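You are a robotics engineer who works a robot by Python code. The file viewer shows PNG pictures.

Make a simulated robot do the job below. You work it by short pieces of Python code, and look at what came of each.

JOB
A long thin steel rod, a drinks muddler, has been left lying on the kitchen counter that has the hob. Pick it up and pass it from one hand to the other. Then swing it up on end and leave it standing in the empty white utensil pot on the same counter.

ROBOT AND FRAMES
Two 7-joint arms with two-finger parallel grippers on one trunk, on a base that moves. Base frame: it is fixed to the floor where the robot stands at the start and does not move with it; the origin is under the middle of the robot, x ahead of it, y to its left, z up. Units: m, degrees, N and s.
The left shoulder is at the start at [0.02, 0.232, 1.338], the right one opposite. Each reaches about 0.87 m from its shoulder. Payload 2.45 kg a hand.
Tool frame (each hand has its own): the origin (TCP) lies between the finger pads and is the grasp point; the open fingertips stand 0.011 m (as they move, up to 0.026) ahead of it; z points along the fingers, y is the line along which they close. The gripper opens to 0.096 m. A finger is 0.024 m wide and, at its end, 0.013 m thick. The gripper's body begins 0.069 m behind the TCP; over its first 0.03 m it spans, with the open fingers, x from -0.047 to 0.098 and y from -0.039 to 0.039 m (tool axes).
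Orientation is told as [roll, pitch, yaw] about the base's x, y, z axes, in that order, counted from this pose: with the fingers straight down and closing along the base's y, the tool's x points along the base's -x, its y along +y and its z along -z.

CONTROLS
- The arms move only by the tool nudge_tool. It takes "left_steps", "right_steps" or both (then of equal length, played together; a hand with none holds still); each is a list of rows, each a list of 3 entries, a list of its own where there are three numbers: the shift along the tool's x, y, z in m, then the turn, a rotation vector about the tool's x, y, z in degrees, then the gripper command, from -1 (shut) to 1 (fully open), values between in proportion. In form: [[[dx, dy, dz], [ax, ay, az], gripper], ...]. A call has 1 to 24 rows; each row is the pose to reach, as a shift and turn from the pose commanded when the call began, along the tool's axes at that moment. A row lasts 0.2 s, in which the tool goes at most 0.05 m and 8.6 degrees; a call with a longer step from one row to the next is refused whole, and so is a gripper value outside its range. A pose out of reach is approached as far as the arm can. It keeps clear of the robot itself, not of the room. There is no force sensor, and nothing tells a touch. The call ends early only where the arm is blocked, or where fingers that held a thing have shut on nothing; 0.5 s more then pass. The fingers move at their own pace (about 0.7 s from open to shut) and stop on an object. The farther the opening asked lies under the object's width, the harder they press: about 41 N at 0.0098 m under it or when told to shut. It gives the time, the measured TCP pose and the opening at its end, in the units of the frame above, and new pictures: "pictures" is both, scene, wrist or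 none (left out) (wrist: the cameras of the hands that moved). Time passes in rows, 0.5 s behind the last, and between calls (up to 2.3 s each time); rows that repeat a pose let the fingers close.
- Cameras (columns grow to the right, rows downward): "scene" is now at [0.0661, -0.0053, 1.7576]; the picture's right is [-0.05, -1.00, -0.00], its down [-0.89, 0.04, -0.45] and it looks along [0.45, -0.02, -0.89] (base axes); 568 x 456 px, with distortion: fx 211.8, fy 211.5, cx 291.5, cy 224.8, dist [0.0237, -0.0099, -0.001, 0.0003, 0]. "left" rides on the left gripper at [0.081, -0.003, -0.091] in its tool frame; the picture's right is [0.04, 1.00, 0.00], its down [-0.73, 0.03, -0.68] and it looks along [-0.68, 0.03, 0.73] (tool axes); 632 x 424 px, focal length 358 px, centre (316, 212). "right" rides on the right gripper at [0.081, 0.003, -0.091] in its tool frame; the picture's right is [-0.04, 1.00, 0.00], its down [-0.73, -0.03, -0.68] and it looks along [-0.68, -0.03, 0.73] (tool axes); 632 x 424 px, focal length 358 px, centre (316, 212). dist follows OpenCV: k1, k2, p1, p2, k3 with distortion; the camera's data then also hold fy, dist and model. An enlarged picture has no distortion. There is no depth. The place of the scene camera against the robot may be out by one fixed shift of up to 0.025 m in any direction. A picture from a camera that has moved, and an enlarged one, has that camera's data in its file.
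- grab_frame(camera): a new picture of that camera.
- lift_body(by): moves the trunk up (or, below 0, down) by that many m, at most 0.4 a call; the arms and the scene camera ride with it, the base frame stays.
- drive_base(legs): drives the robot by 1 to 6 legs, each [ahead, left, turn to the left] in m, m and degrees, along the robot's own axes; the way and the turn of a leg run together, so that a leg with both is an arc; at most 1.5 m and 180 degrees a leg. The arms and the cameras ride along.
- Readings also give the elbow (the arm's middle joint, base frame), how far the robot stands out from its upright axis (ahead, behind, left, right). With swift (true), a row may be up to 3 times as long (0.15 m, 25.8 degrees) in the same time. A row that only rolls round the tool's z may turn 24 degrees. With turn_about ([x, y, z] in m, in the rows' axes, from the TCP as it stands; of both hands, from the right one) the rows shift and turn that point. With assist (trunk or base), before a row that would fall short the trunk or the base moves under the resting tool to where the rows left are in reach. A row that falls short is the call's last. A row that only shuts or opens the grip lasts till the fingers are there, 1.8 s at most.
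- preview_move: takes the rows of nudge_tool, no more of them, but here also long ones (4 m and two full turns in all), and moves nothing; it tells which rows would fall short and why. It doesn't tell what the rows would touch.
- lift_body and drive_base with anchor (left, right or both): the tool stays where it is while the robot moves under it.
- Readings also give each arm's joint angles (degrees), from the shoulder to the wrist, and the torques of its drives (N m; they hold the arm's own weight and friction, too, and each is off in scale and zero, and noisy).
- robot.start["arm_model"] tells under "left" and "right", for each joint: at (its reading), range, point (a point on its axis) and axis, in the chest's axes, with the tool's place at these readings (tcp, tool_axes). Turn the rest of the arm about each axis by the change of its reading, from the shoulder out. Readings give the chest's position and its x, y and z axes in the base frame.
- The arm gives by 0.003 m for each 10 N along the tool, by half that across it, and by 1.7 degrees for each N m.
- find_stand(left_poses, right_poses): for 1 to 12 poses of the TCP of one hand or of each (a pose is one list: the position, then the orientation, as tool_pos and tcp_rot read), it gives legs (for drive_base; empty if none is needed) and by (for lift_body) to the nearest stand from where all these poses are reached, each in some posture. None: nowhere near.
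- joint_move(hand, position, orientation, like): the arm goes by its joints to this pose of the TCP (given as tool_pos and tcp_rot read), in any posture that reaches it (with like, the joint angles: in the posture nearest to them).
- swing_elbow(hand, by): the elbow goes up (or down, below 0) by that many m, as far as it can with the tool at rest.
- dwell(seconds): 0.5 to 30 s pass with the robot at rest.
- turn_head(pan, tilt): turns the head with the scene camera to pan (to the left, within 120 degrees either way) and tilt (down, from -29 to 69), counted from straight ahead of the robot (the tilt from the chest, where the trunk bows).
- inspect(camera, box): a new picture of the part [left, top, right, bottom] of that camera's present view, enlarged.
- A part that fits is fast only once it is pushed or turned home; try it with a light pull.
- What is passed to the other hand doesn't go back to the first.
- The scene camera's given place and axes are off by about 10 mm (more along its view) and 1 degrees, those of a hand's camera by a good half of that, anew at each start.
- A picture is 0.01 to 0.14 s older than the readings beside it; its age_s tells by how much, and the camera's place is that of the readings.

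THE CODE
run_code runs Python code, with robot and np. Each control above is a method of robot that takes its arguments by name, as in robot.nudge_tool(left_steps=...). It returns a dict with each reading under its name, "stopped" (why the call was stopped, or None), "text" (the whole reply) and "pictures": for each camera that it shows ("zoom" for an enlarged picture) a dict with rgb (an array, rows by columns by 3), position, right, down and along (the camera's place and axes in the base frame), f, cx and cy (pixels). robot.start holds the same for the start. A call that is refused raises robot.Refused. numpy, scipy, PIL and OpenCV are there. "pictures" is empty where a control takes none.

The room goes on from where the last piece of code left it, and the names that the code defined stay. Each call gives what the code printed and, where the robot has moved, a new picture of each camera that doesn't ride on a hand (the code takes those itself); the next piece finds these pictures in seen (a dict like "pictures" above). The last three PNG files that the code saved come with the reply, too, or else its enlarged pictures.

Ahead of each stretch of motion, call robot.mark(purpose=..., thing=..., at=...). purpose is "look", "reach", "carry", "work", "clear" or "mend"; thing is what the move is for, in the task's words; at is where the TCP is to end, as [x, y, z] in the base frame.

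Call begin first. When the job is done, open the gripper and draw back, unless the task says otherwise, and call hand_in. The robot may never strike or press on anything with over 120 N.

Request:
begin()

```text
The code runs in /workdir/runs/start0.
clock: 0.0
left_tool_pos: [0.3749, 0.2517, 1.2748]
left_tcp_rot: [0.0, 0.0, -0.1]
left_gripper_width: 0.0958
left_joint angles: [-29.6, 130.2, 42.7, 120.5, 122.5, -77.8, 51.5]
left_joint torques: [8.54, 8.97, 5.81, -5.37, 0.01, -0.09, 0.11]
left_elbow: [0.158, 0.4833, 1.5334]
right_tool_pos: [0.261, -0.3909, 1.3008]
right_tcp_rot: [0.1, 0.0, 0.1]
right_gripper_width: 0.0961
right_joint angles: [29.0, 101.0, 0.9, 130.4, -62.2, 105.7, -138.6]
right_joint torques: [5.53, 10.89, 5.82, -3.2, 0.02, 0.1, -0.01]
right_elbow: [0.0139, -0.5707, 1.4113]
trunk travel left (down, up): [-0.505, 0.062]
robot x, y, heading: [-0.0031, -0.0015, 0.1]
stands out: [0.429, 0.303, 0.56, 0.646]
chest position: [0.0042, -0.0011, 1.3368]
chest axes: [[1.0, 0.0, -0.004], [0.0, 1.0, 0.0008], [0.004, -0.0008, 1.0]]
head pan, tilt: [-2.7, 63.0]
at 0 s; pictures: scene
```

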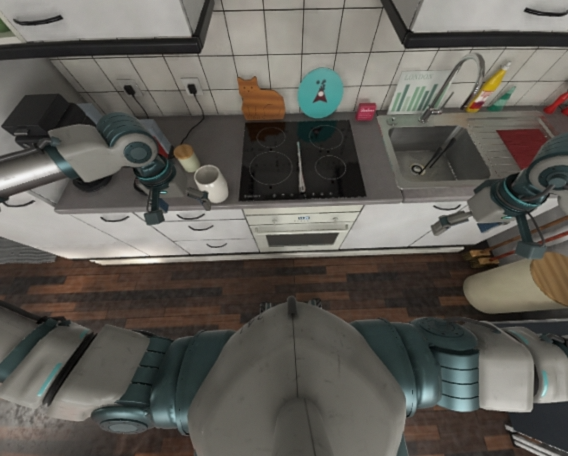

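```python
from PIL import Image
print(robot.start.keys())
print(robot.start['arm_model'])
p=robot.start['pictures']['scene']
print({k:v for k,v in p.items() if k!='rgb'})
def save(p,name,s=1):
    im=Image.fromarray(np.asarray(p['rgb']).astype(np.uint8))
    if s!=1: im=im.resize((int(im.width*s),int(im.height*s)),Image.LANCZOS)
    im.save(name)
save(p,'a.png',2)
r=robot.inspect(camera='scene',box=[160,100,380,240]); z1=r['pictures']['zoom']; save(z1,'b.png');print(r['text']); print({k:v for k,v in z1.items() if k!='rgb'})
r=robot.inspect(camera='scene',box=[260,125,345,210]); z2=r['pictures']['zoom']; save(z2,'c.png')
```

```text
dict_keys(['stopped', 'text', 'clock', 'left_tool_pos', 'left_tcp_rot', 'left_gripper_width', 'left_joint angles', 'left_joint torques', 'left_elbow', 'right_tool_pos', 'right_tcp_rot', 'right_gripper_width', 'right_joint angles', 'right_joint torques', 'right_elbow', 'trunk travel left (down, up)', 'robot x, y, heading', 'stands out', 'chest position', 'chest axes', 'head pan, tilt', 'pictures', 'arm_model'])
{'left': {'at': [-29.61, 130.18, 42.7, 120.45, 122.5, -77.8, 51.51], 'range': [[-66.0, 170.0], [-23.0, 147.0], [-147.0, 147.0], [2.0, 144.0], [-164.0, 164.0], [-115.0, 115.0], [-172.0, 172.0]], 'point': [[0.0171, 0.1625, 0.0011], [0.0171, 0.2335, 0.0011], [0.0498, 0.3122, 0.0588], [0.1533, 0.4826, 0.1963], [0.2373, 0.4184, 0.1914], [0.3688, 0.2537, 0.1468], [0.3691, 0.2536, 0.0918]], 'axis': [[0.0, -1.0, 0.0008], [0.8705, -0.0004, -0.4922], [-0.3176, -0.7645, -0.561], [0.3139, 0.4735, -0.8229], [-0.6104, 0.7646, 0.2071], [-0.782, -0.6232, -0.004], [-0.0058, 0.0009, 1.0]], 'slides': [False, False, False, False, False, False, False], 'tcp': [0.37, 0.2535, -0.0598], 'tool_axes': [[-1.0, -0.0011, -0.0058], [-0.0011, 1.0, -0.0009], [0.0058,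 -0.0009, -1.0]]}, 'right': {'at': [29.01, 101.01, 0.92, 130.4, -62.25, 105.66, -138.57], 'range': [[-66.0, 170.0], [-23.0, 147.0], [-147.0, 147.0], [2.0, 144.0], [-164.0, 164.0], [-115.0, 115.0], [-172.0, 172.0]], 'point': [[0.0171, -0.1603, 0.0014], [0.0171, -0.2313, 0.0014], [0.0075, -0.3323, 0.0187], [0.0115, -0.568, 0.0742], [0.0994, -0.5259, 0.1156], [0.2544, -0.3883, 0.1743], [0.2547, -0.3884, 0.1193]], 'axis': [[0.0, -1.0, 0.0008], [-0.8735, -0.0004, -0.4869], [-0.093, -0.9814, 0.1677], [-0.4919, 0.1917, 0.8493], [0.7195, 0.6388, 0.2725], [-0.6629, 0.7487, -0.0047], [0.0051, -0.0017, -1.0]], 'slides': [False, False, False, False, False, False, False], 'tcp': [0.2554, -0.3887, -0.0323], 'tool_axes': [[-1.0, -0.0017, -0.0051], [-0.0017, 1.0, -0.0018], [0.0051, -0.0017, -1.0]]}}
{'position': array([ 0.0661, -0.0053,  1.7576]), 'right': array([-4.690e-02, -9.989e-01, -7.000e-04]), 'down': array([-0.8912,  0.0422, -0.4517]), 'along': array([ 0.4512, -0.0205, -0.8922]), 'f': 211.8, 'cx': 291.5, 'cy': 224.8, 'fy': 211.5, 'dist': array([ 0.0237, -0.0099, -0.001 ,  0.0003,  0.    ]), 'model': 'radial', 'age_s': 0.027}
2.60 times; it has an f, cx and cy of its own
{'position': array([ 0.0661, -0.0053,  1.7576]), 'right': array([-4.690e-02, -9.989e-01, -7.000e-04]), 'down': array([-0.8912,  0.0422, -0.4517]), 'along': array([ 0.4512, -0.0205, -0.8922]), 'f': 550.1, 'cx': 339.0, 'cy': 367.4, 'age_s': 0.027}
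at 0 s; pictures: a.png, b.png, c.png
```

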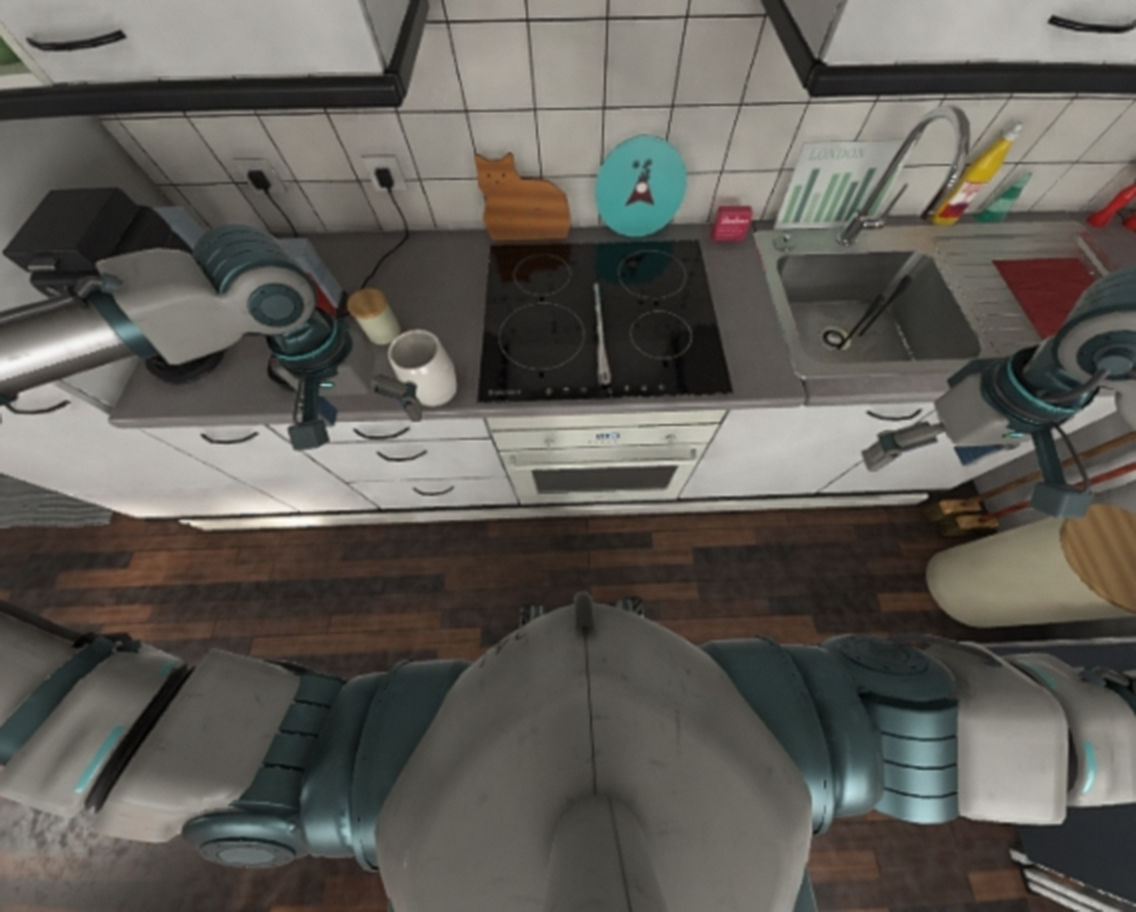

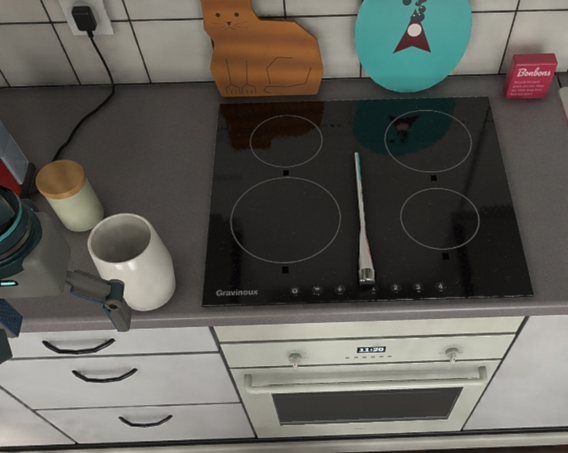

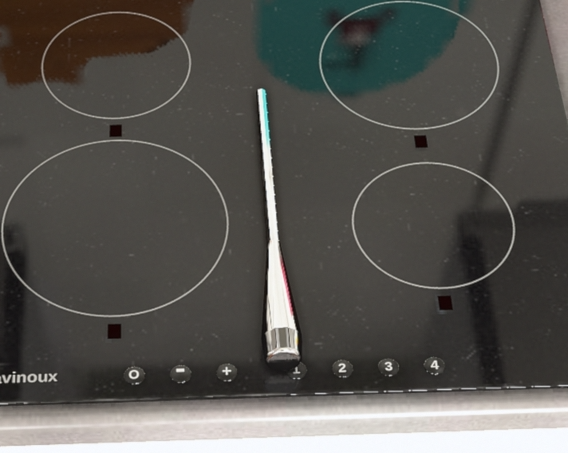

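```python
def info(p): return {k:(np.round(v,4).tolist() if isinstance(v,np.ndarray) else v) for k,v in p.items() if k!='rgb'}
L0=robot.grab_frame(camera='left')['pictures']['left']; save(L0,'a.png',2); print(info(L0))
R0=robot.grab_frame(camera='right')['pictures']['right']; save(R0,'b.png',2); print(info(R0))
z3=robot.inspect(camera='scene',box=[165,135,255,215])['pictures']['zoom']; save(z3,'c.png',2); print(info(z3)); print(info(z2), z2['rgb'].shape)
```

```text
{'position': [0.2942, 0.2492, 1.3655], 'right': [-0.0426, 0.9991, 0.0015], 'down': [0.7338, 0.0303, 0.6787], 'along': [0.678, 0.03, -0.7344], 'f': 358.3, 'cx': 316.0, 'cy': 212.0, 'age_s': 0.047}
{'position': [0.1813, -0.3851, 1.3922], 'right': [0.0384, 0.9993, 0.0013], 'down': [0.7356, -0.0291, 0.6768], 'along': [0.6764, -0.025, -0.7362], 'f': 358.3, 'cx': 316.0, 'cy': 212.0, 'age_s': 0.021}
{'position': [0.0661, -0.0053, 1.7576], 'right': [-0.0469, -0.9989, -0.0007], 'down': [-0.8912, 0.0422, -0.4517], 'along': [0.4512, -0.0205, -0.8922], 'f': 1203.7, 'cx': 744.0, 'cy': 508.0, 'age_s': 0.027}
{'position': [0.0661, -0.0053, 1.7576], 'right': [-0.0469, -0.9989, -0.0007], 'down': [-0.8912, 0.0422, -0.4517], 'along': [0.4512, -0.0205, -0.8922], 'f': 1135.4, 'cx': 225.3, 'cy': 532.5, 'age_s': 0.027} (453, 568, 3)
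at 0 s; pictures: a.png, b.png, c.png
```

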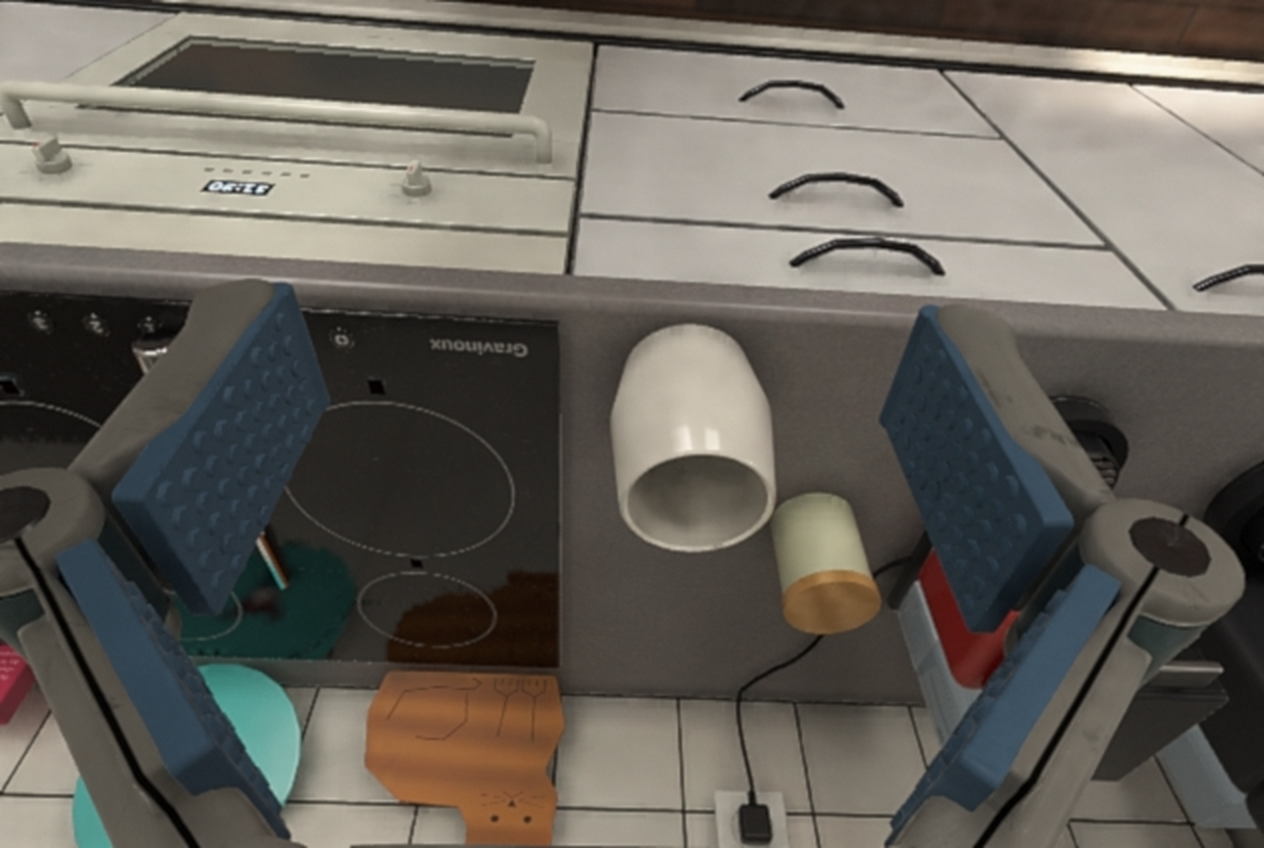

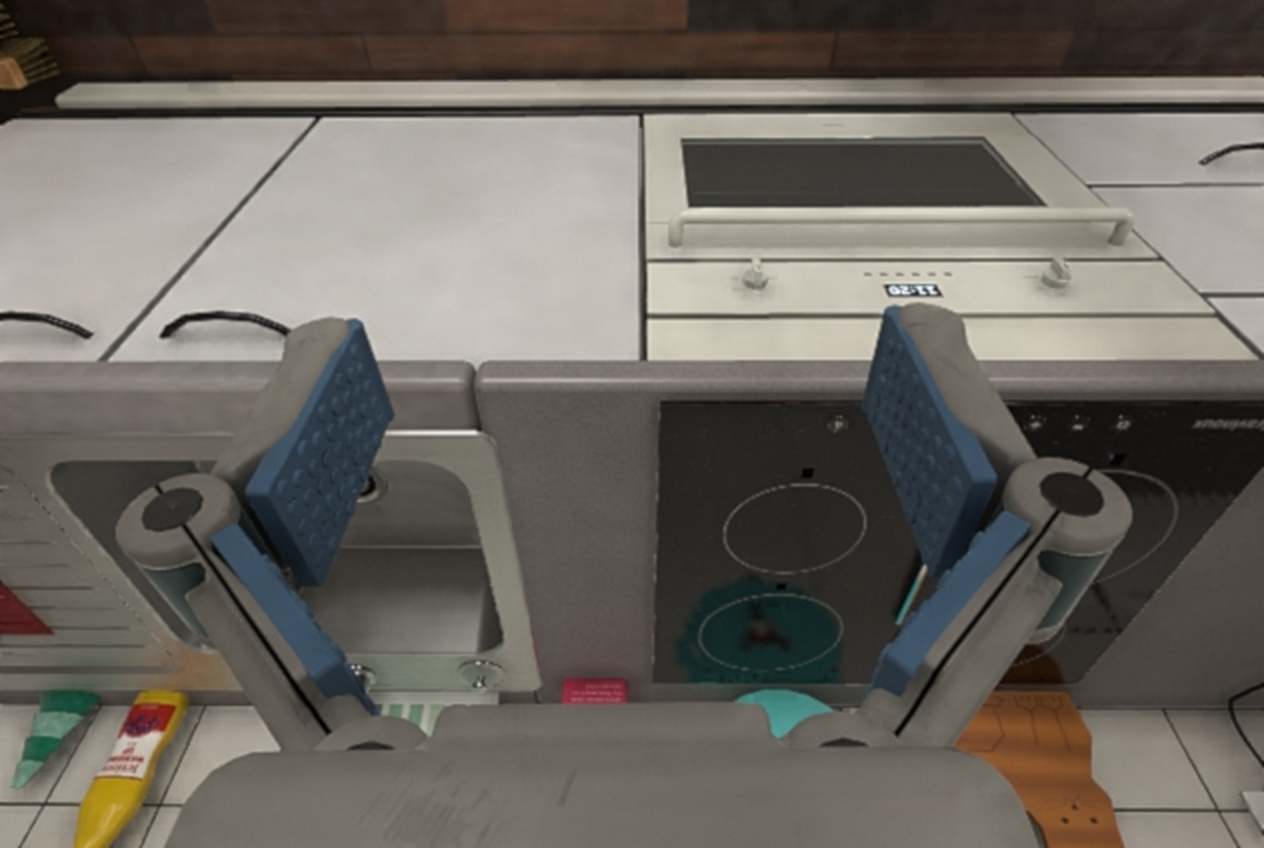

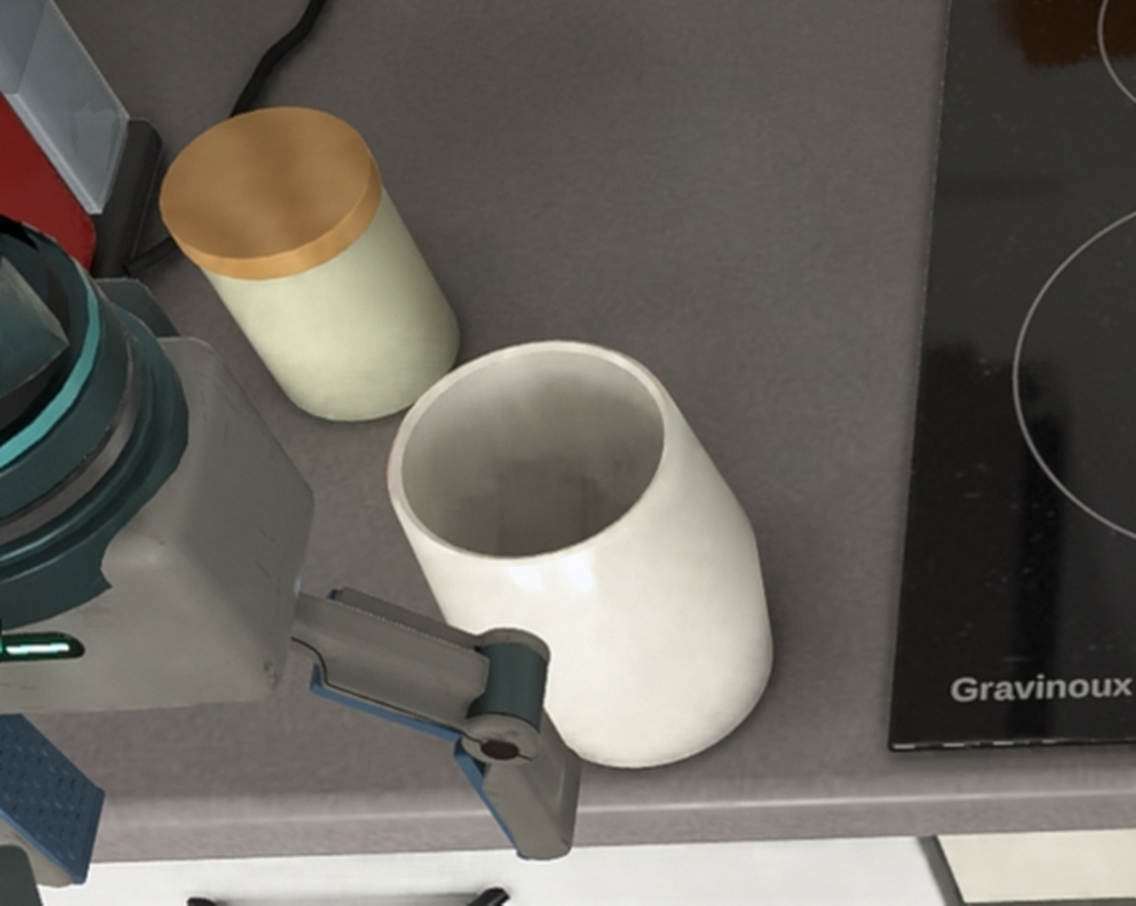

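```python
zL1=robot.inspect(camera='left',box=[0,120,300,350])['pictures']['zoom']; save(zL1,'a.png',2); print(info(zL1),zL1['rgb'].shape)
zR1=robot.inspect(camera='right',box=[320,170,632,370])['pictures']['zoom']; save(zR1,'b.png',2); print(info(zR1),zR1['rgb'].shape)
zS1=robot.inspect(camera='scene',box=[232,108,374,212])['pictures']['zoom']; save(zS1,'c.png',2); print(info(zS1),zS1['rgb'].shape)
```

```text
{'position': [0.2942, 0.2492, 1.3655], 'right': [-0.0426, 0.9991, 0.0015], 'down': [0.7338, 0.0303, 0.6787], 'along': [0.678, 0.03, -0.7344], 'f': 660.5, 'cx': 582.5, 'cy': 169.6, 'age_s': 0.047} (424, 632, 3)
{'position': [0.1813, -0.3851, 1.3922], 'right': [0.0384, 0.9993, 0.0013], 'down': [0.7356, -0.0291, 0.6768], 'along': [0.6764, -0.025, -0.7362], 'f': 725.8, 'cx': -8.1, 'cy': 94.5, 'age_s': 0.021} (424, 632, 3)
{'position': [0.0661, -0.0053, 1.7576], 'right': [-0.0469, -0.9989, -0.0007], 'down': [-0.8912, 0.0422, -0.4517], 'along': [0.4512, -0.0205, -0.8922], 'f': 849.4, 'cx': 238.2, 'cy': 484.7, 'age_s': 0.027} (453, 568, 3)
at 0 s; pictures: a.png, b.png, c.png
```

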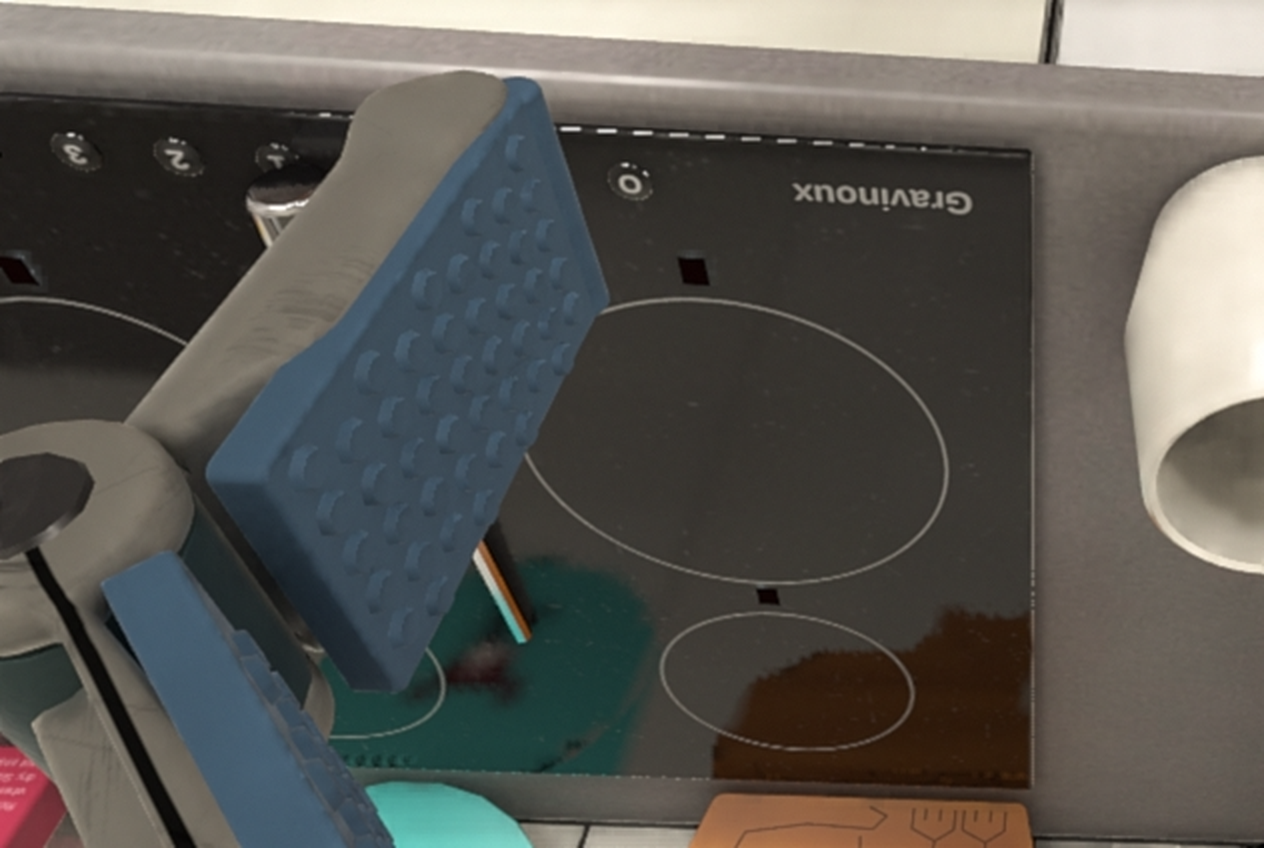

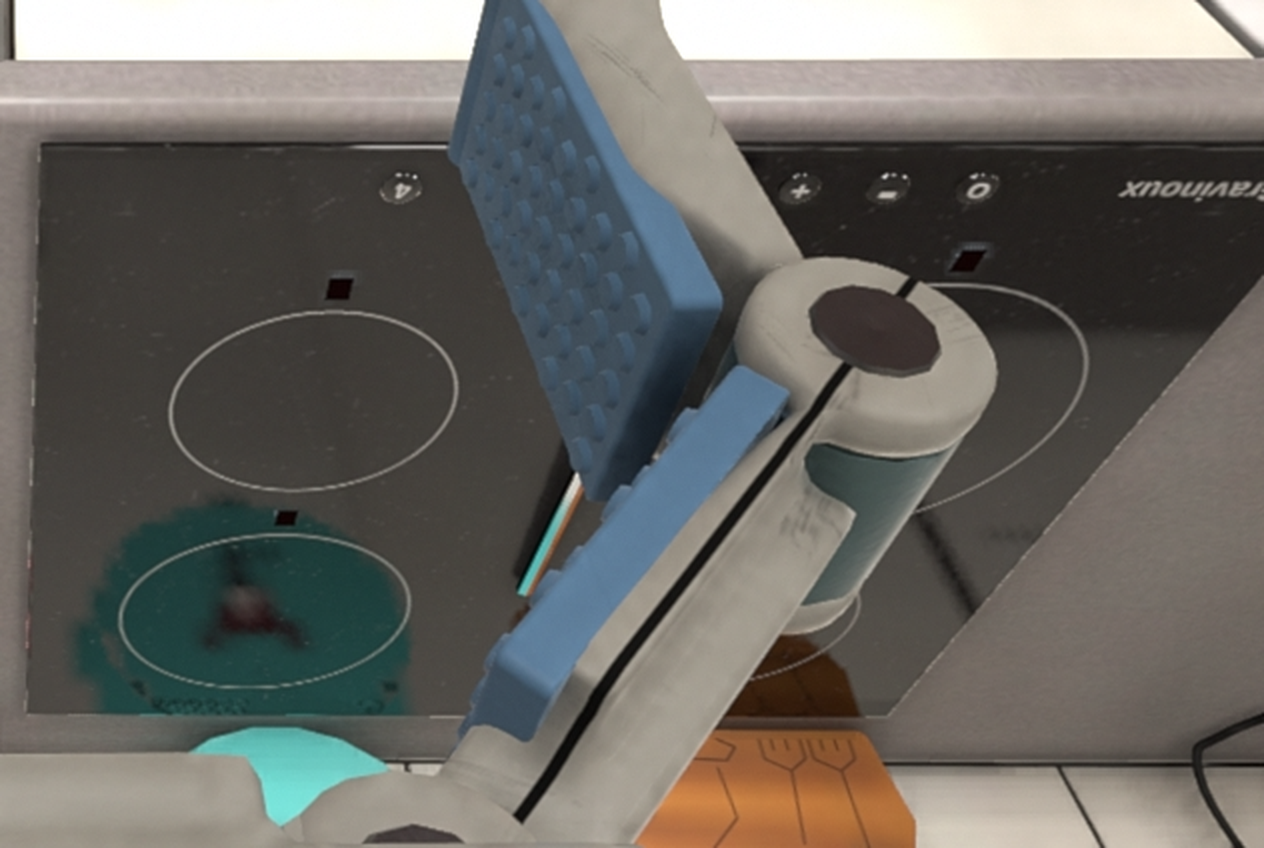

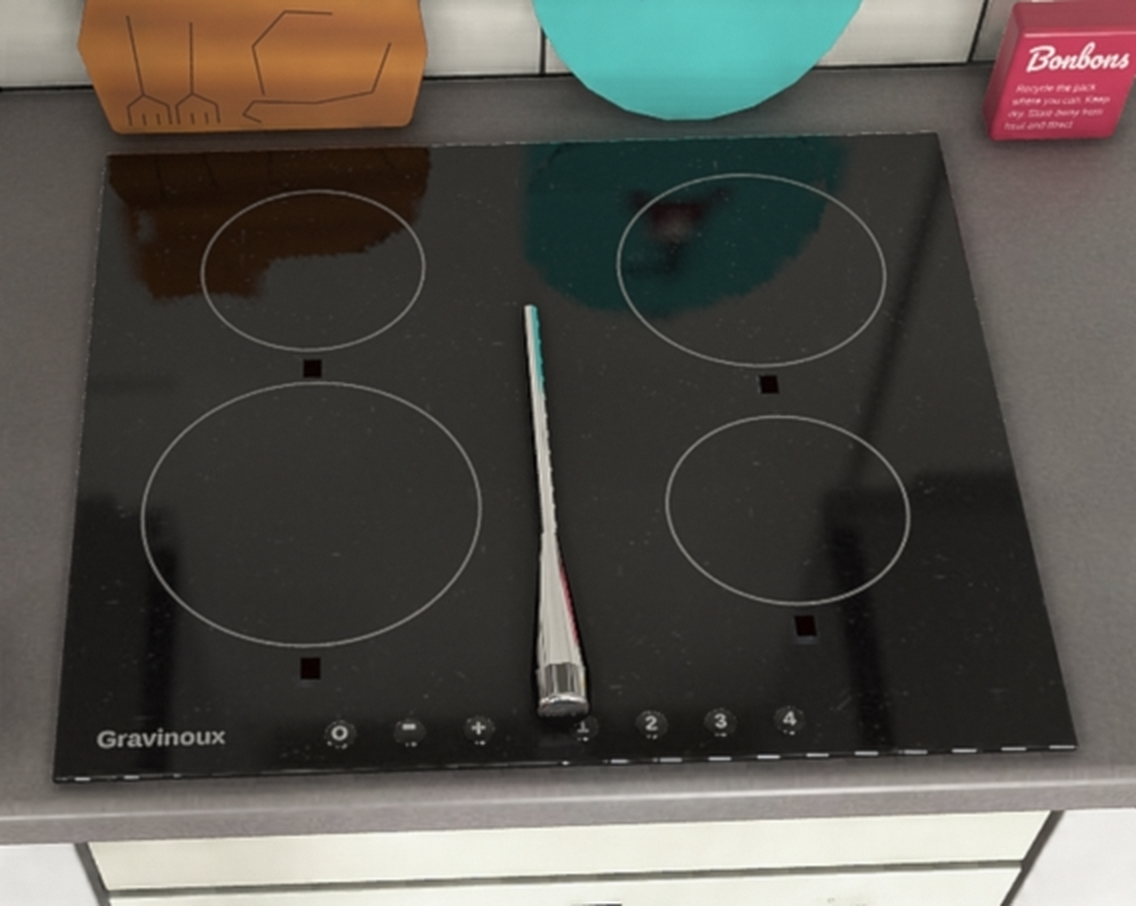

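```python
from scipy.spatial.transform import Rotation as Rot
from scipy.optimize import least_squares
np.set_printoptions(precision=4,suppress=True,linewidth=150)
def ray(p,u,v,s=2):
    u=(u+.5)/s-.5; v=(v+.5)/s-.5
    d=np.array(p['along'])+np.array(p['right'])*(u-p['cx'])/p['f']+np.array(p['down'])*(v-p['cy'])/p.get('fy',p['f'])
    return np.array(p['position'],float),d/np.linalg.norm(d)
def tri(rs):
    A=sum(np.eye(3)-np.outer(d,d) for o,d in rs); b=sum((np.eye(3)-np.outer(d,d))@o for o,d in rs)
    x=np.linalg.solve(A,b)
    return x,np.array([np.linalg.norm(np.cross(x-o,d)) for o,d in rs])
def onz(r,z):
    o,d=r; return o+d*(z-o[2])/d[2]
def proj(p,X,s=2):
    X=np.asarray(X)-p['position']; zz=X@np.array(p['along'])
    return (np.stack([p['cx']+p['f']*(X@np.array(p['right']))/zz,p['cy']+p.get('fy',p['f'])*(X@np.array(p['down']))/zz],-1)+.5)*s-.5
F={'O':dict(S=(339,732),L=(630,183),R=(978,189)),
'sqFL':dict(S=(310,668),L=(693,271),R=(968,261)),
'sqBL':dict(S=(312,368),L=(768,596)),
'sqFR':dict(S=(805,625),L=(16,270),R=(339,289)),
'sqBR':dict(S=(768,384),R=(286,518)),
'k4':dict(S=(789,718),R=(402,189)),
'k3':dict(S=(720,720),L=(75,153)),
'k2':dict(S=(651,722),L=(178,158)),
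'k+':dict(S=(478,728),R=(800,190)),
'cFL':dict(S=(54,779),L=(1030,152)),
'cFR':dict(S=(1076,745),R=(41,145)),
'cBL':dict(S=(107,154),L=(1031,788),R=(887,716)),
'cBR':dict(S=(936,132),R=(26,714)),
'tip':dict(S=(531,305),L=(525,641),R=(523,596))}
cams=dict(S=zS1,L=zL1,R=zR1)
for k,f in F.items():
    print(k,*tri([ray(cams[c],*uv) for c,uv in f.items()]), tri([ray(cams[c],*f[c]) for c in 'LR']) if len(f)==3 else '')
zL2=robot.inspect(camera='left',box=[270,150,450,330])['pictures']['zoom']; save(zL2,'a.png',2); print(info(zL2))
zS2=robot.inspect(camera='scene',box=[272,137,332,200])['pictures']['zoom']; save(zS2,'b.png',2); print(info(zS2))
```

```text
O [0.6385 0.0439 0.9184] [0.0133 0.0097 0.0039] (array([0.632 , 0.0398, 0.9167]), array([0.0025, 0.0025]))
sqFL [0.6872 0.0604 0.9165] [0.0136 0.0099 0.0041] (array([0.6801, 0.056 , 0.9152]), array([0.0022, 0.0022]))
sqBL [0.9219 0.0581 0.9273] [0.0143 0.0143] 
sqFR [ 0.6945 -0.236   0.9225] [0.0171 0.0095 0.008 ] (array([ 0.6849, -0.2364,  0.9202]), array([0.0003, 0.0003]))
sqBR [ 0.9268 -0.2381  0.8961] [0.0134 0.0134] 
k4 [ 0.6411 -0.2155  0.9144] [0.0105 0.0105] 
k3 [ 0.6274 -0.1741  0.9313] [0.012 0.012] 
k2 [ 0.6278 -0.1337  0.9315] [0.0119 0.0119] 
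k+ [ 0.6503 -0.0311  0.9086] [0.0074 0.0074] 
cFL [0.6021 0.2099 0.9396] [0.0095 0.0095] 
cFR [ 0.6092 -0.3796  0.9169] [0.0131 0.0131] 
cBL [1.1594 0.2036 0.9065] [0.0198 0.0139 0.0088] (array([1.1369, 0.1936, 0.9087]), array([0.0005, 0.0005]))
cBR [ 1.1989 -0.4007  0.877 ] [0.0159 0.0159] 
tip [ 0.9719 -0.0903  0.9216] [0.0191 0.0114 0.0095] (array([ 0.9566, -0.0933,  0.9207]), array([0.0007, 0.0007]))
{'position': [0.2942, 0.2492, 1.3655], 'right': [-0.0426, 0.9991, 0.0015], 'down': [0.7338, 0.0303, 0.6787], 'along': [0.678, 0.03, -0.7344], 'f': 844.0, 'cx': 212.4, 'cy': 146.0, 'age_s': 0.047}
{'position': [0.0661, -0.0053, 1.7576], 'right': [-0.0469, -0.9989, -0.0007], 'down': [-0.8912, 0.0422, -0.4517], 'along': [0.4512, -0.0205, -0.8922], 'f': 1531.0, 'cx': 208.4, 'cy': 632.0, 'age_s': 0.027}
at 0 s; pictures: a.png, b.png
```

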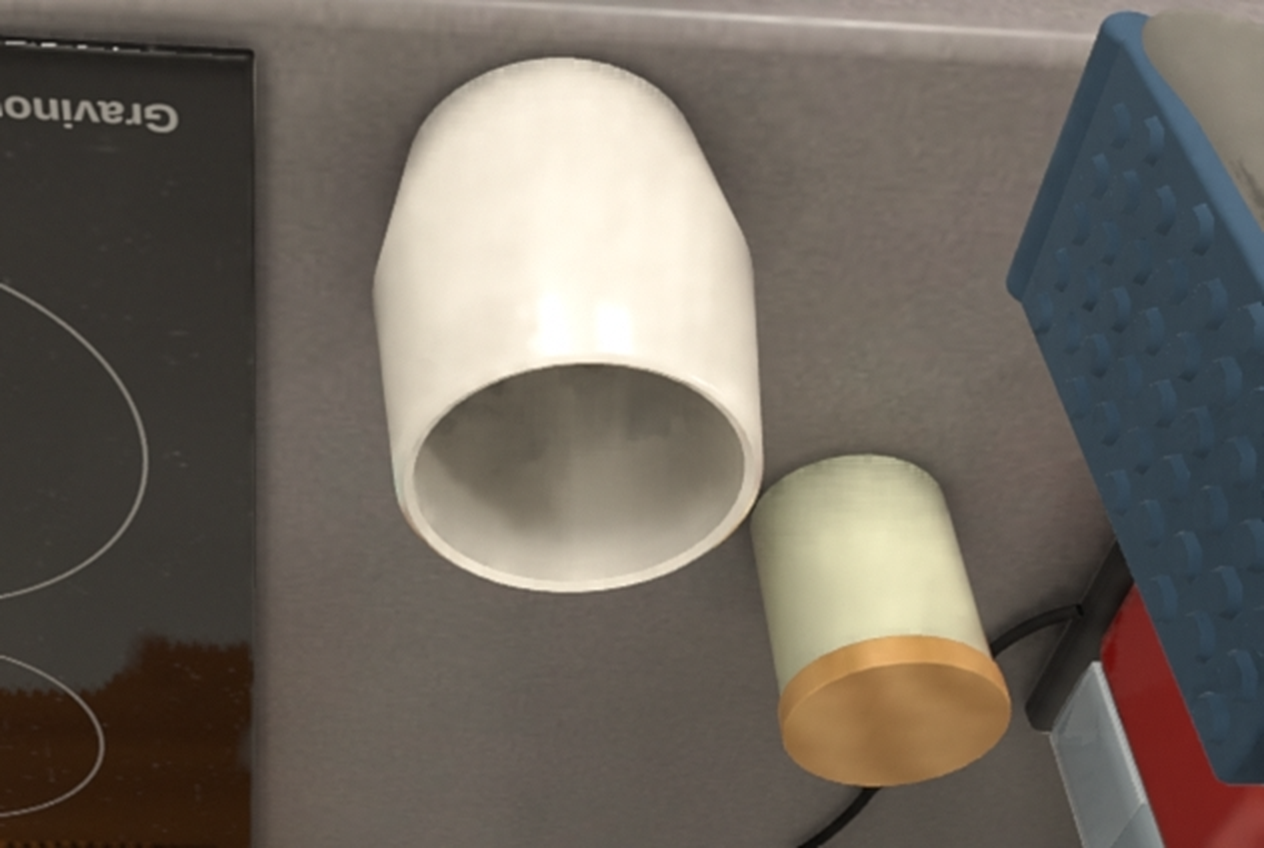

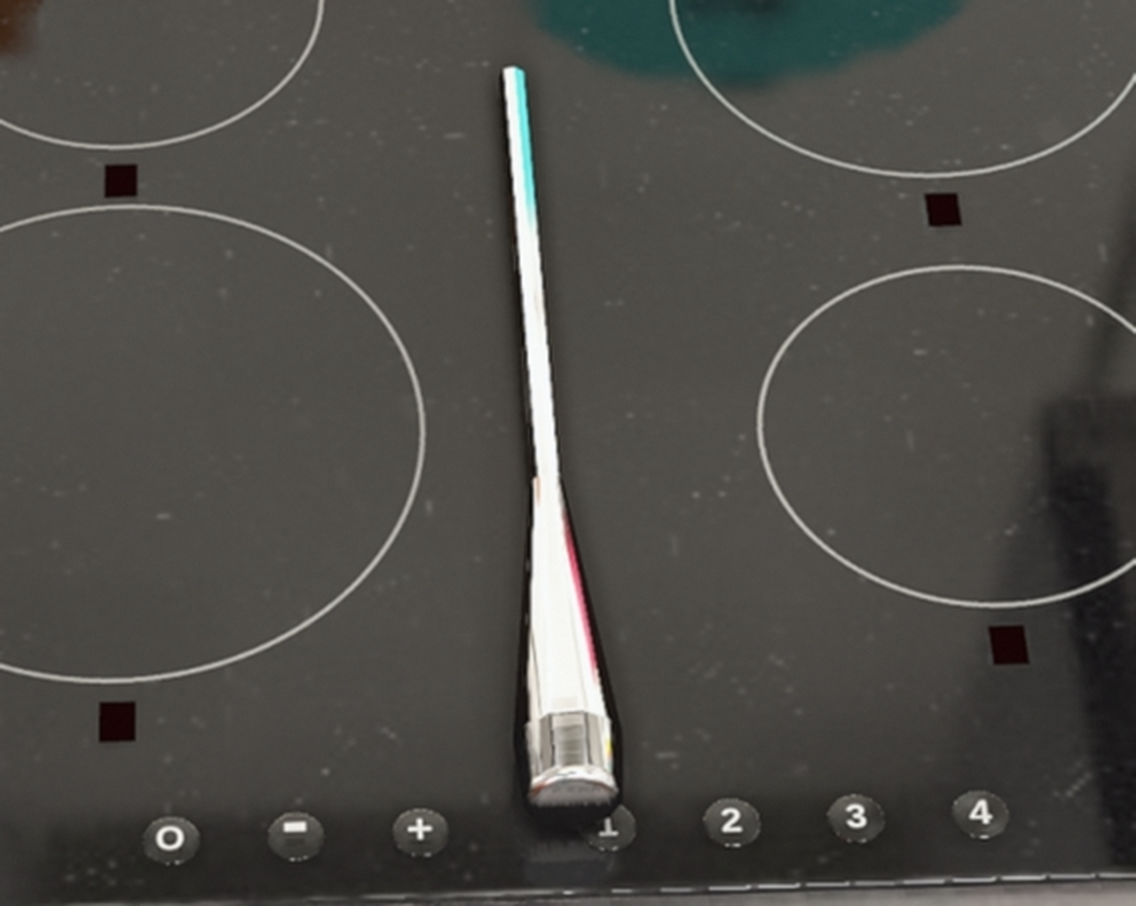

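```python
def corr(p,c):
    M=np.stack([p['right'],p['down'],p['along']],1)
    U,_,Vt=np.linalg.svd(M); M=U@Vt
    M2=M@Rot.from_rotvec(c[3:]).as_matrix()
    q=dict(p); q['position']=np.array(p['position'])+M@c[:3]; q['right'],q['down'],q['along']=M2.T
    return q
names=list(F)
sig={'S':np.array([.016,.016,.02]+[np.radians(1)]*3),'L':np.array([.005,.005,.007]+[np.radians(.55)]*3)}; sig['R']=sig['L']
def unpack(x):
    C={c:x[6*i:6*i+6] for i,c in enumerate('SLR')}; h=x[18]
    P={n:np.array([x[20+2*i],x[21+2*i],h+(x[19] if n=='tip' else 0)]) for i,n in enumerate(names)}
    return C,h,P
def res(x):
    C,h,P=unpack(x); r=[C[c]/sig[c] for c in 'SLR']
    for n in names:
        for c,uv in F[n].items(): r.append((proj(corr(cams[c],C[c]),P[n])-uv)/1.5)
    return np.concatenate(r)
x0=np.r_[np.zeros(18),.915,.005,np.concatenate([onz(ray(zS1,*F[n]['S']),.915)[:2] for n in names])]
s=least_squares(res,x0,x_scale='jac'); C,h,P=unpack(s.x)
cov=np.linalg.inv(s.jac.T@s.jac); print(h,np.sqrt(cov[18,18]),s.x[19],np.abs(s.fun).max(), np.sqrt(np.diag(cov))[20:24])
for c in C: print(c,C[c][:3],np.degrees(C[c][3:]))
for n in P: print(n,P[n])
q=corr(zS2,C['S'])
for n,uv,z in [('tipL',(503,70),.006),('tipR',(525,70),.006),('neckL',(533,478),.012),('neckR',(558,478),.012),('shL',(527,722),.017),('shR',(610,722),.017),('endL',(529,790),.018),('endR',(616,790),.018)]:
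    print(n,onz(ray(q,*uv),h+z))
# pot rim
rimL=[(413,470),(744,462),(590,364),(572,580),(450,404),(700,400),(450,540),(700,540)]
rimS=[(402,470),(664,435),(556,349),(505,557)]
for z in np.arange(1.04,1.12,.01):
    out=[]
    for p,c,pts in [(zL2,'L',rimL),(z3,'S',rimS)]:
        X=np.array([onz(ray(corr(p,C[c]),*uv),z)[:2] for uv in pts])
        f=least_squares(lambda a:np.linalg.norm(X-a[:2],axis=1)-a[2],np.r_[X.mean(0),.04]); out.append(f.x)
    print(round(z,3),*out)
```

```text
0.9222067799251614 0.007328541254988119 0.006143591260327699 1.2386104130160618 [0.0078 0.0045 0.0084 0.0047]
S [ 0.0007 -0.0045  0.0207] [-1.2386 -0.0313  0.8177]
L [0.0001 0.0004 0.0059] [-0.1679 -0.0043  0.0521]
R [-0.0002 -0.0004 -0.0085] [-0.2478  0.3073 -0.5832]
O [0.6276 0.0456 0.9222]
sqFL [0.6739 0.0614 0.9222]
sqBL [0.9081 0.0562 0.9222]
sqFR [ 0.6853 -0.2304  0.9222]
sqBR [ 0.8744 -0.2342  0.9222]
k4 [ 0.6207 -0.2117  0.9222]
k3 [ 0.6217 -0.1729  0.9222]
k2 [ 0.6227 -0.1331  0.9222]
k+ [ 0.6257 -0.0337  0.9222]
cFL [0.6061 0.2086 0.9222]
cFR [ 0.5912 -0.3725  0.9222]
cBL [1.1156 0.1957 0.9222]
cBR [ 1.0987 -0.3826  0.9222]
tip [ 0.9481 -0.0865  0.9284]
tipL [ 0.9455 -0.0831  0.9282]
tipR [ 0.945  -0.0911  0.9282]
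neckL [ 0.7535 -0.0793  0.9342]
neckR [ 0.753  -0.0876  0.9342]
shL [ 0.6519 -0.0695  0.9392]
shR [ 0.6502 -0.0958  0.9392]
endL [ 0.6254 -0.0681  0.9402]
endR [ 0.6236 -0.0953  0.9402]
1.04 [0.6688 0.3096 0.0474] [0.6661 0.3133 0.0474]
1.05 [0.6572 0.3077 0.0459] [0.6578 0.3087 0.0467]
1.06 [0.6457 0.3059 0.0444] [0.6494 0.3042 0.046 ]
1.07 [0.6342 0.304  0.043 ] [0.641  0.2996 0.0454]
1.08 [0.6227 0.3021 0.0415] [0.6326 0.295  0.0447]
1.09 [0.6112 0.3003 0.04  ] [0.6243 0.2905 0.044 ]
1.1 [0.5996 0.2984 0.0386] [0.6159 0.2859 0.0433]
1.11 [0.5881 0.2965 0.0371] [0.6075 0.2814 0.0427]
1.12 [0.5766 0.2946 0.0356] [0.5992 0.2768 0.042 ]
at 0 s; pictures: none, as the robot has not moved
```

```python
R_0=np.diag([-1.,1,-1])
def rpy2R(a): return Rot.from_euler('xyz',a,degrees=True).as_matrix()@R_0
def R2rpy(M): return Rot.from_matrix(M@R_0.T).as_euler('xyz',degrees=True)
def Rzx(z,x):
    z=np.array(z,float); z/=np.linalg.norm(z); x=np.array(x,float); x-=z*(x@z); x/=np.linalg.norm(x)
    return np.stack([x,np.cross(z,x),z],1)
def pose(p,M): return [float(v) for v in list(p)+list(R2rpy(M))]
# oven handle ends, knobs
print('handle L',tri([ray(corr(L0,C['L']),541,126),ray(corr(R0,C['R']),1128,216)]))
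print('handle R',tri([ray(corr(L0,C['L']),8,91),ray(corr(R0,C['R']),678,218)]))
print('knob',tri([ray(corr(L0,C['L']),412,168),ray(corr(R0,C['R']),1062,264)]))
S0=corr(robot.start['pictures']['scene'],C['S'])
print('wheel',onz(ray(S0,632,598),.05),onz(ray(S0,530,605),.05))
print('wall foot',onz(ray(corr(zS1,C['S']),543,75),h-.005))
o,d=ray(S0,100,118); print('cab/wall',o+d*(1.19-o[0])/d[0])
o,d=ray(S0,400,105); print([o+d*(x-o[0])/d[0] for x in (.7,.8,.85,.9)])
o,d=ray(S0,812,95); print([o+d*(x-o[0])/d[0] for x in (.7,.8,.85,.9)])
a=np.radians(55); u=np.array([np.cos(a),np.sin(a),0]); w=np.array([np.sin(a),-np.cos(a),0])
rp=[pose([.765,-.083,.95],R_0),pose([.765,-.083,1.05],R_0),pose([.62,-.05,1.17],Rzx([0,0,-1],-u))]
lp=[pose(np.array([.62,-.05,1.155])+.07*u,Rzx(w,u)),pose([.655,.307,1.29],Rzx([.9,-.3,0],[0,0,1])),pose([.655,.307,1.12],Rzx([.9,-.3,0],[0,0,1]))]
print(robot.find_stand(right_poses=rp,left_poses=lp))
print(robot.find_stand(right_poses=rp[:1]))
```

```text
handle L (array([0.5724, 0.1706, 0.6329]), array([0.001, 0.001]))
handle R (array([ 0.5612, -0.3443,  0.6319]), array([0.0016, 0.0016]))
knob (array([0.5813, 0.0607, 0.7211]), array([0.0002, 0.0002]))
wheel [ 0.2566 -0.1885  0.05  ] [0.2548 0.1977 0.05  ]
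wall foot [ 1.1836 -0.1138  0.9172]
cab/wall [1.19   0.9838 1.2313]
[array([0.7   , 0.1845, 1.4569]), array([0.8   , 0.2153, 1.4111]), array([0.85  , 0.2307, 1.3882]), array([0.9   , 0.2461, 1.3653])]
[array([ 0.7   , -0.3316,  1.4495]), array([ 0.8   , -0.384 ,  1.4025]), array([ 0.85  , -0.4102,  1.379 ]), array([ 0.9   , -0.4364,  1.3555])]
code6:20: UserWarning: Gimbal lock detected. Setting third angle to zero since it is not possible to uniquely determine all angles.
  lp=[pose(np.array([.62,-.05,1.155])+.07*u,Rzx(w,u)),pose([.655,.307,1.29],Rzx([.9,-.3,0],[0,0,1])),pose([.655,.307,1.12],Rzx([.9,-.3,0],[0,0,1]))]
{'stopped': None, 'text': 'legs: [[0.225, 0.0, 0.0], [0.0, 0.0, 15.0]]\nby: 0.0', 'legs': [[0.225, 0.0, 0.0], [0.0, 0.0, 15.0]], 'by': 0.0, 'pictures': {}}
{'stopped': None, 'text': 'legs: [[0.225, 0.075, 0.0]]\nby: -0.1', 'legs': [[0.225, 0.075, 0.0]], 'by': -0.1, 'pictures': {}}
at 0 s; pictures: scene
```

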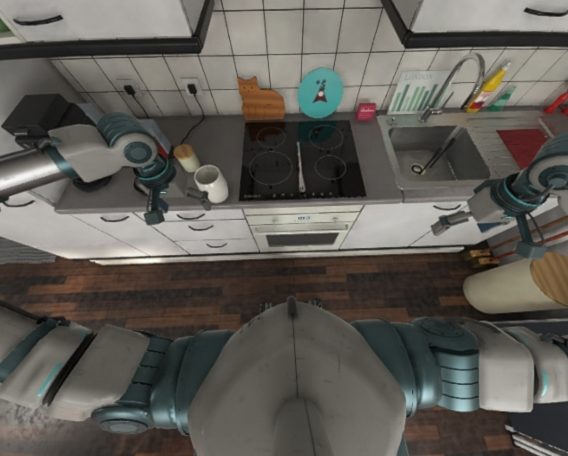

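```python
import warnings; warnings.filterwarnings('ignore')
AM=robot.start['arm_model']
def fk(hand,q):
    m=AM[hand]; Rm=np.eye(3); t=np.zeros(3); pts=[]; axs=[]
    for i in range(7):
        p=np.array(m['point'][i]); ax=np.array(m['axis'][i]); ax=ax/np.linalg.norm(ax)
        pts.append(Rm@p+t); axs.append(Rm@ax)
        Ri=Rot.from_rotvec(ax*np.radians(q[i]-m['at'][i])).as_matrix()
        t=t+Rm@(p-Ri@p); Rm=Rm@Ri
    return Rm@np.array(m['tcp'])+t, Rm@np.array(m['tool_axes']).T, np.array(pts), np.array(axs)
def ik(hand,p,M,q0,wc=0.02,wq=0.05):
    rg=np.array(AM[hand]['range']); mid=rg.mean(1); hw=(rg[:,1]-rg[:,0])/2
    def f(q):
        t,Rm,_,_=fk(hand,q)
        return np.r_[(t-p)*30,Rot.from_matrix(Rm@M.T).as_rotvec()*10,wc*((q-mid)/hw)**3,wq*np.radians(q-q0)]
    s=least_squares(f,np.clip(q0,rg[:,0]+.1,rg[:,1]-.1),bounds=(rg[:,0],rg[:,1]))
    return s.x,np.linalg.norm(s.fun[:6])
def slerp(A,B,t): return A@Rot.from_rotvec(t*Rot.from_matrix(A.T@B).as_rotvec()).as_matrix()
def sim(hand,q,way,chest,n=10):
    q=np.array(q,float); p,M,_,_=fk(hand,q); p=p+chest
    for (p2,M2) in way:
        e=0
        for t in np.linspace(0,1,n+1)[1:]:
            q,er=ik(hand,p+(np.array(p2)-p)*t-chest,slerp(M,M2,t),q); e=max(e,er)
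        p,M=np.array(p2),M2
        print(hand,p,np.round(q),'elbow',np.round(fk(hand,q)[2][3]+chest,2),round(e,3))
def rows_from(p0,M0,way):
    return [[(M0.T@(np.array(p)-p0)).tolist(),np.degrees(Rot.from_matrix(M0.T@M).as_rotvec()).tolist(),float(g)] for p,M,g in way]
st=robot.start
D=np.array([.18,0,0]); chest=np.array(st['chest position'])+D
for adeg,yaw in [(55,-35),(40,-45)]:
    a=np.radians(adeg); u=np.array([np.cos(a),np.sin(a),0]); w=np.array([np.sin(a),-np.cos(a),0])
    H=np.array([.64,-.03,1.17]); G=H+.07*u-[0,0,.016]
    w2=np.array([np.cos(np.radians(yaw)),np.sin(np.radians(yaw)),0])
    wr=[([.765,-.083,1.05],R_0),([.765,-.083,.95],R_0),([.765,-.083,1.0],R_0),(H,Rzx([0,0,-1],-u))]
    wl=[(G-.09*w,Rzx(w,u)),(G,Rzx(w,u)),([.655,.307,1.29],Rzx(w2,[0,0,1])),([.655,.307,1.12],Rzx(w2,[0,0,1])),(np.array([.655,.307,1.14])-.12*w2,Rzx(w2,[0,0,1]))]
    sim('right',st['right_joint angles'],wr,chest); sim('left',st['left_joint angles'],wl,chest)
    print(robot.preview_move(left_steps=rows_from(np.array(st['left_tool_pos'])+D,rpy2R(st['left_tcp_rot']),[(p,M,1) for p,M in wl]))['text'])
    print(robot.preview_move(right_steps=rows_from(np.array(st['right_tool_pos'])+D,rpy2R(st['right_tcp_rot']),[(p,M,1) for p,M in wr]))['text'])
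```

```text
right [ 0.765 -0.083  1.05 ] [ -66.  147.   50.   99.  -73.   52. -125.] elbow [ 0.48 -0.4   1.44] 3.827
right [ 0.765 -0.083  0.95 ] [ -66.  147.   40.  103.  -76.   40. -123.] elbow [ 0.48 -0.4   1.44] 5.252
right [ 0.765 -0.083  1.   ] [ -66.  147.   45.  101.  -75.   46. -124.] elbow [ 0.48 -0.4   1.44] 5.17
right [ 0.64 -0.03  1.17] [ -66.  147.   69.  111.  -74.   70. -163.] elbow [ 0.48 -0.4   1.45] 4.146
left [0.6064 0.079  1.154 ] [-66. 147.  22. 139. -45. -77.  50.] elbow [0.48 0.41 1.43] 1.273
left [0.6802 0.0273 1.154 ] [-66. 147.  33. 129. -37. -62.  51.] elbow [0.48 0.41 1.44] 1.742
left [0.655 0.307 1.29 ] [-15. 125. -17. 128. -82. -46.   3.] elbow [0.28 0.52 1.51] 0.974
left [0.655 0.307 1.12 ] [-62. 115.   9. 115. -88. -56. -10.] elbow [0.35 0.54 1.38] 0.0
left [0.5567 0.3758 1.14  ] [ -27.  113.  -36.  121. -103.  -65.   -3.] elbow [0.28 0.56 1.43] 0.0
left hand would fall short: row 1, 2, 3 (row 1: joint 4 at its end (1 is at the shoulder); short by 0.138 m and 90.0 degrees; another posture of the arm reaches the last pose; with assist the robot looks for a place from which the rows are in reach)
right hand would fall short: row 1, 2, 3, 4 (row 1: joint 1, 2 at its end (1 is at the shoulder); short by 0.145 m and 0.0 degrees; another posture of the arm reaches the last pose; with assist the robot looks for a place from which the rows are in reach)
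right [ 0.765 -0.083  1.05 ] [ -66.  147.   50.   99.  -73.   52. -125.] elbow [ 0.48 -0.4   1.44] 3.827
right [ 0.765 -0.083  0.95 ] [ -66.  147.   40.  103.  -76.   40. -123.] elbow [ 0.48 -0.4   1.44] 5.252
right [ 0.765 -0.083  1.   ] [ -66.  147.   45.  101.  -75.   46. -124.] elbow [ 0.48 -0.4   1.44] 5.17
right [ 0.64 -0.03  1.17] [ -66.  147.   69.  111.  -74.   70. -148.] elbow [ 0.48 -0.4   1.45] 4.146
left [0.6358 0.0839 1.154 ] [-66. 147.  19. 127. -64. -65.  66.] elbow [0.48 0.41 1.43] 0.963
left [0.6936 0.015  1.154 ] [-66. 147.  32. 121. -57. -50.  66.] elbow [0.48 0.41 1.44] 1.496
left [0.655 0.307 1.29 ] [ -16.  121.  -15.  120. -104.  -45.   21.] elbow [0.28 0.53 1.49] 0.687
left [0.655 0.307 1.12 ] [ -62.  116.    9.  108. -104.  -56.    4.] elbow [0.35 0.54 1.38] 0.0
left [0.5701 0.3919 1.14  ] [ -30.  112.  -30.  110. -117.  -66.   12.] elbow [0.28 0.56 1.42] 0.0
left hand would fall short: row 1, 2, 3, 4, 5 (row 1: joint 4 at its end (1 is at the shoulder); short by 0.141 m and 97.0 degrees; another posture of the arm reaches the last pose; with assist the robot looks for a place from which the rows are in reach)
right hand would fall short: row 1, 2, 3, 4 (row 1: joint 1, 2 at its end (1 is at the shoulder); short by 0.145 m and 0.0 degrees; another posture of the arm reaches the last pose; with assist the robot looks for a place from which the rows are in reach)
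at 0 s; pictures: scene
```

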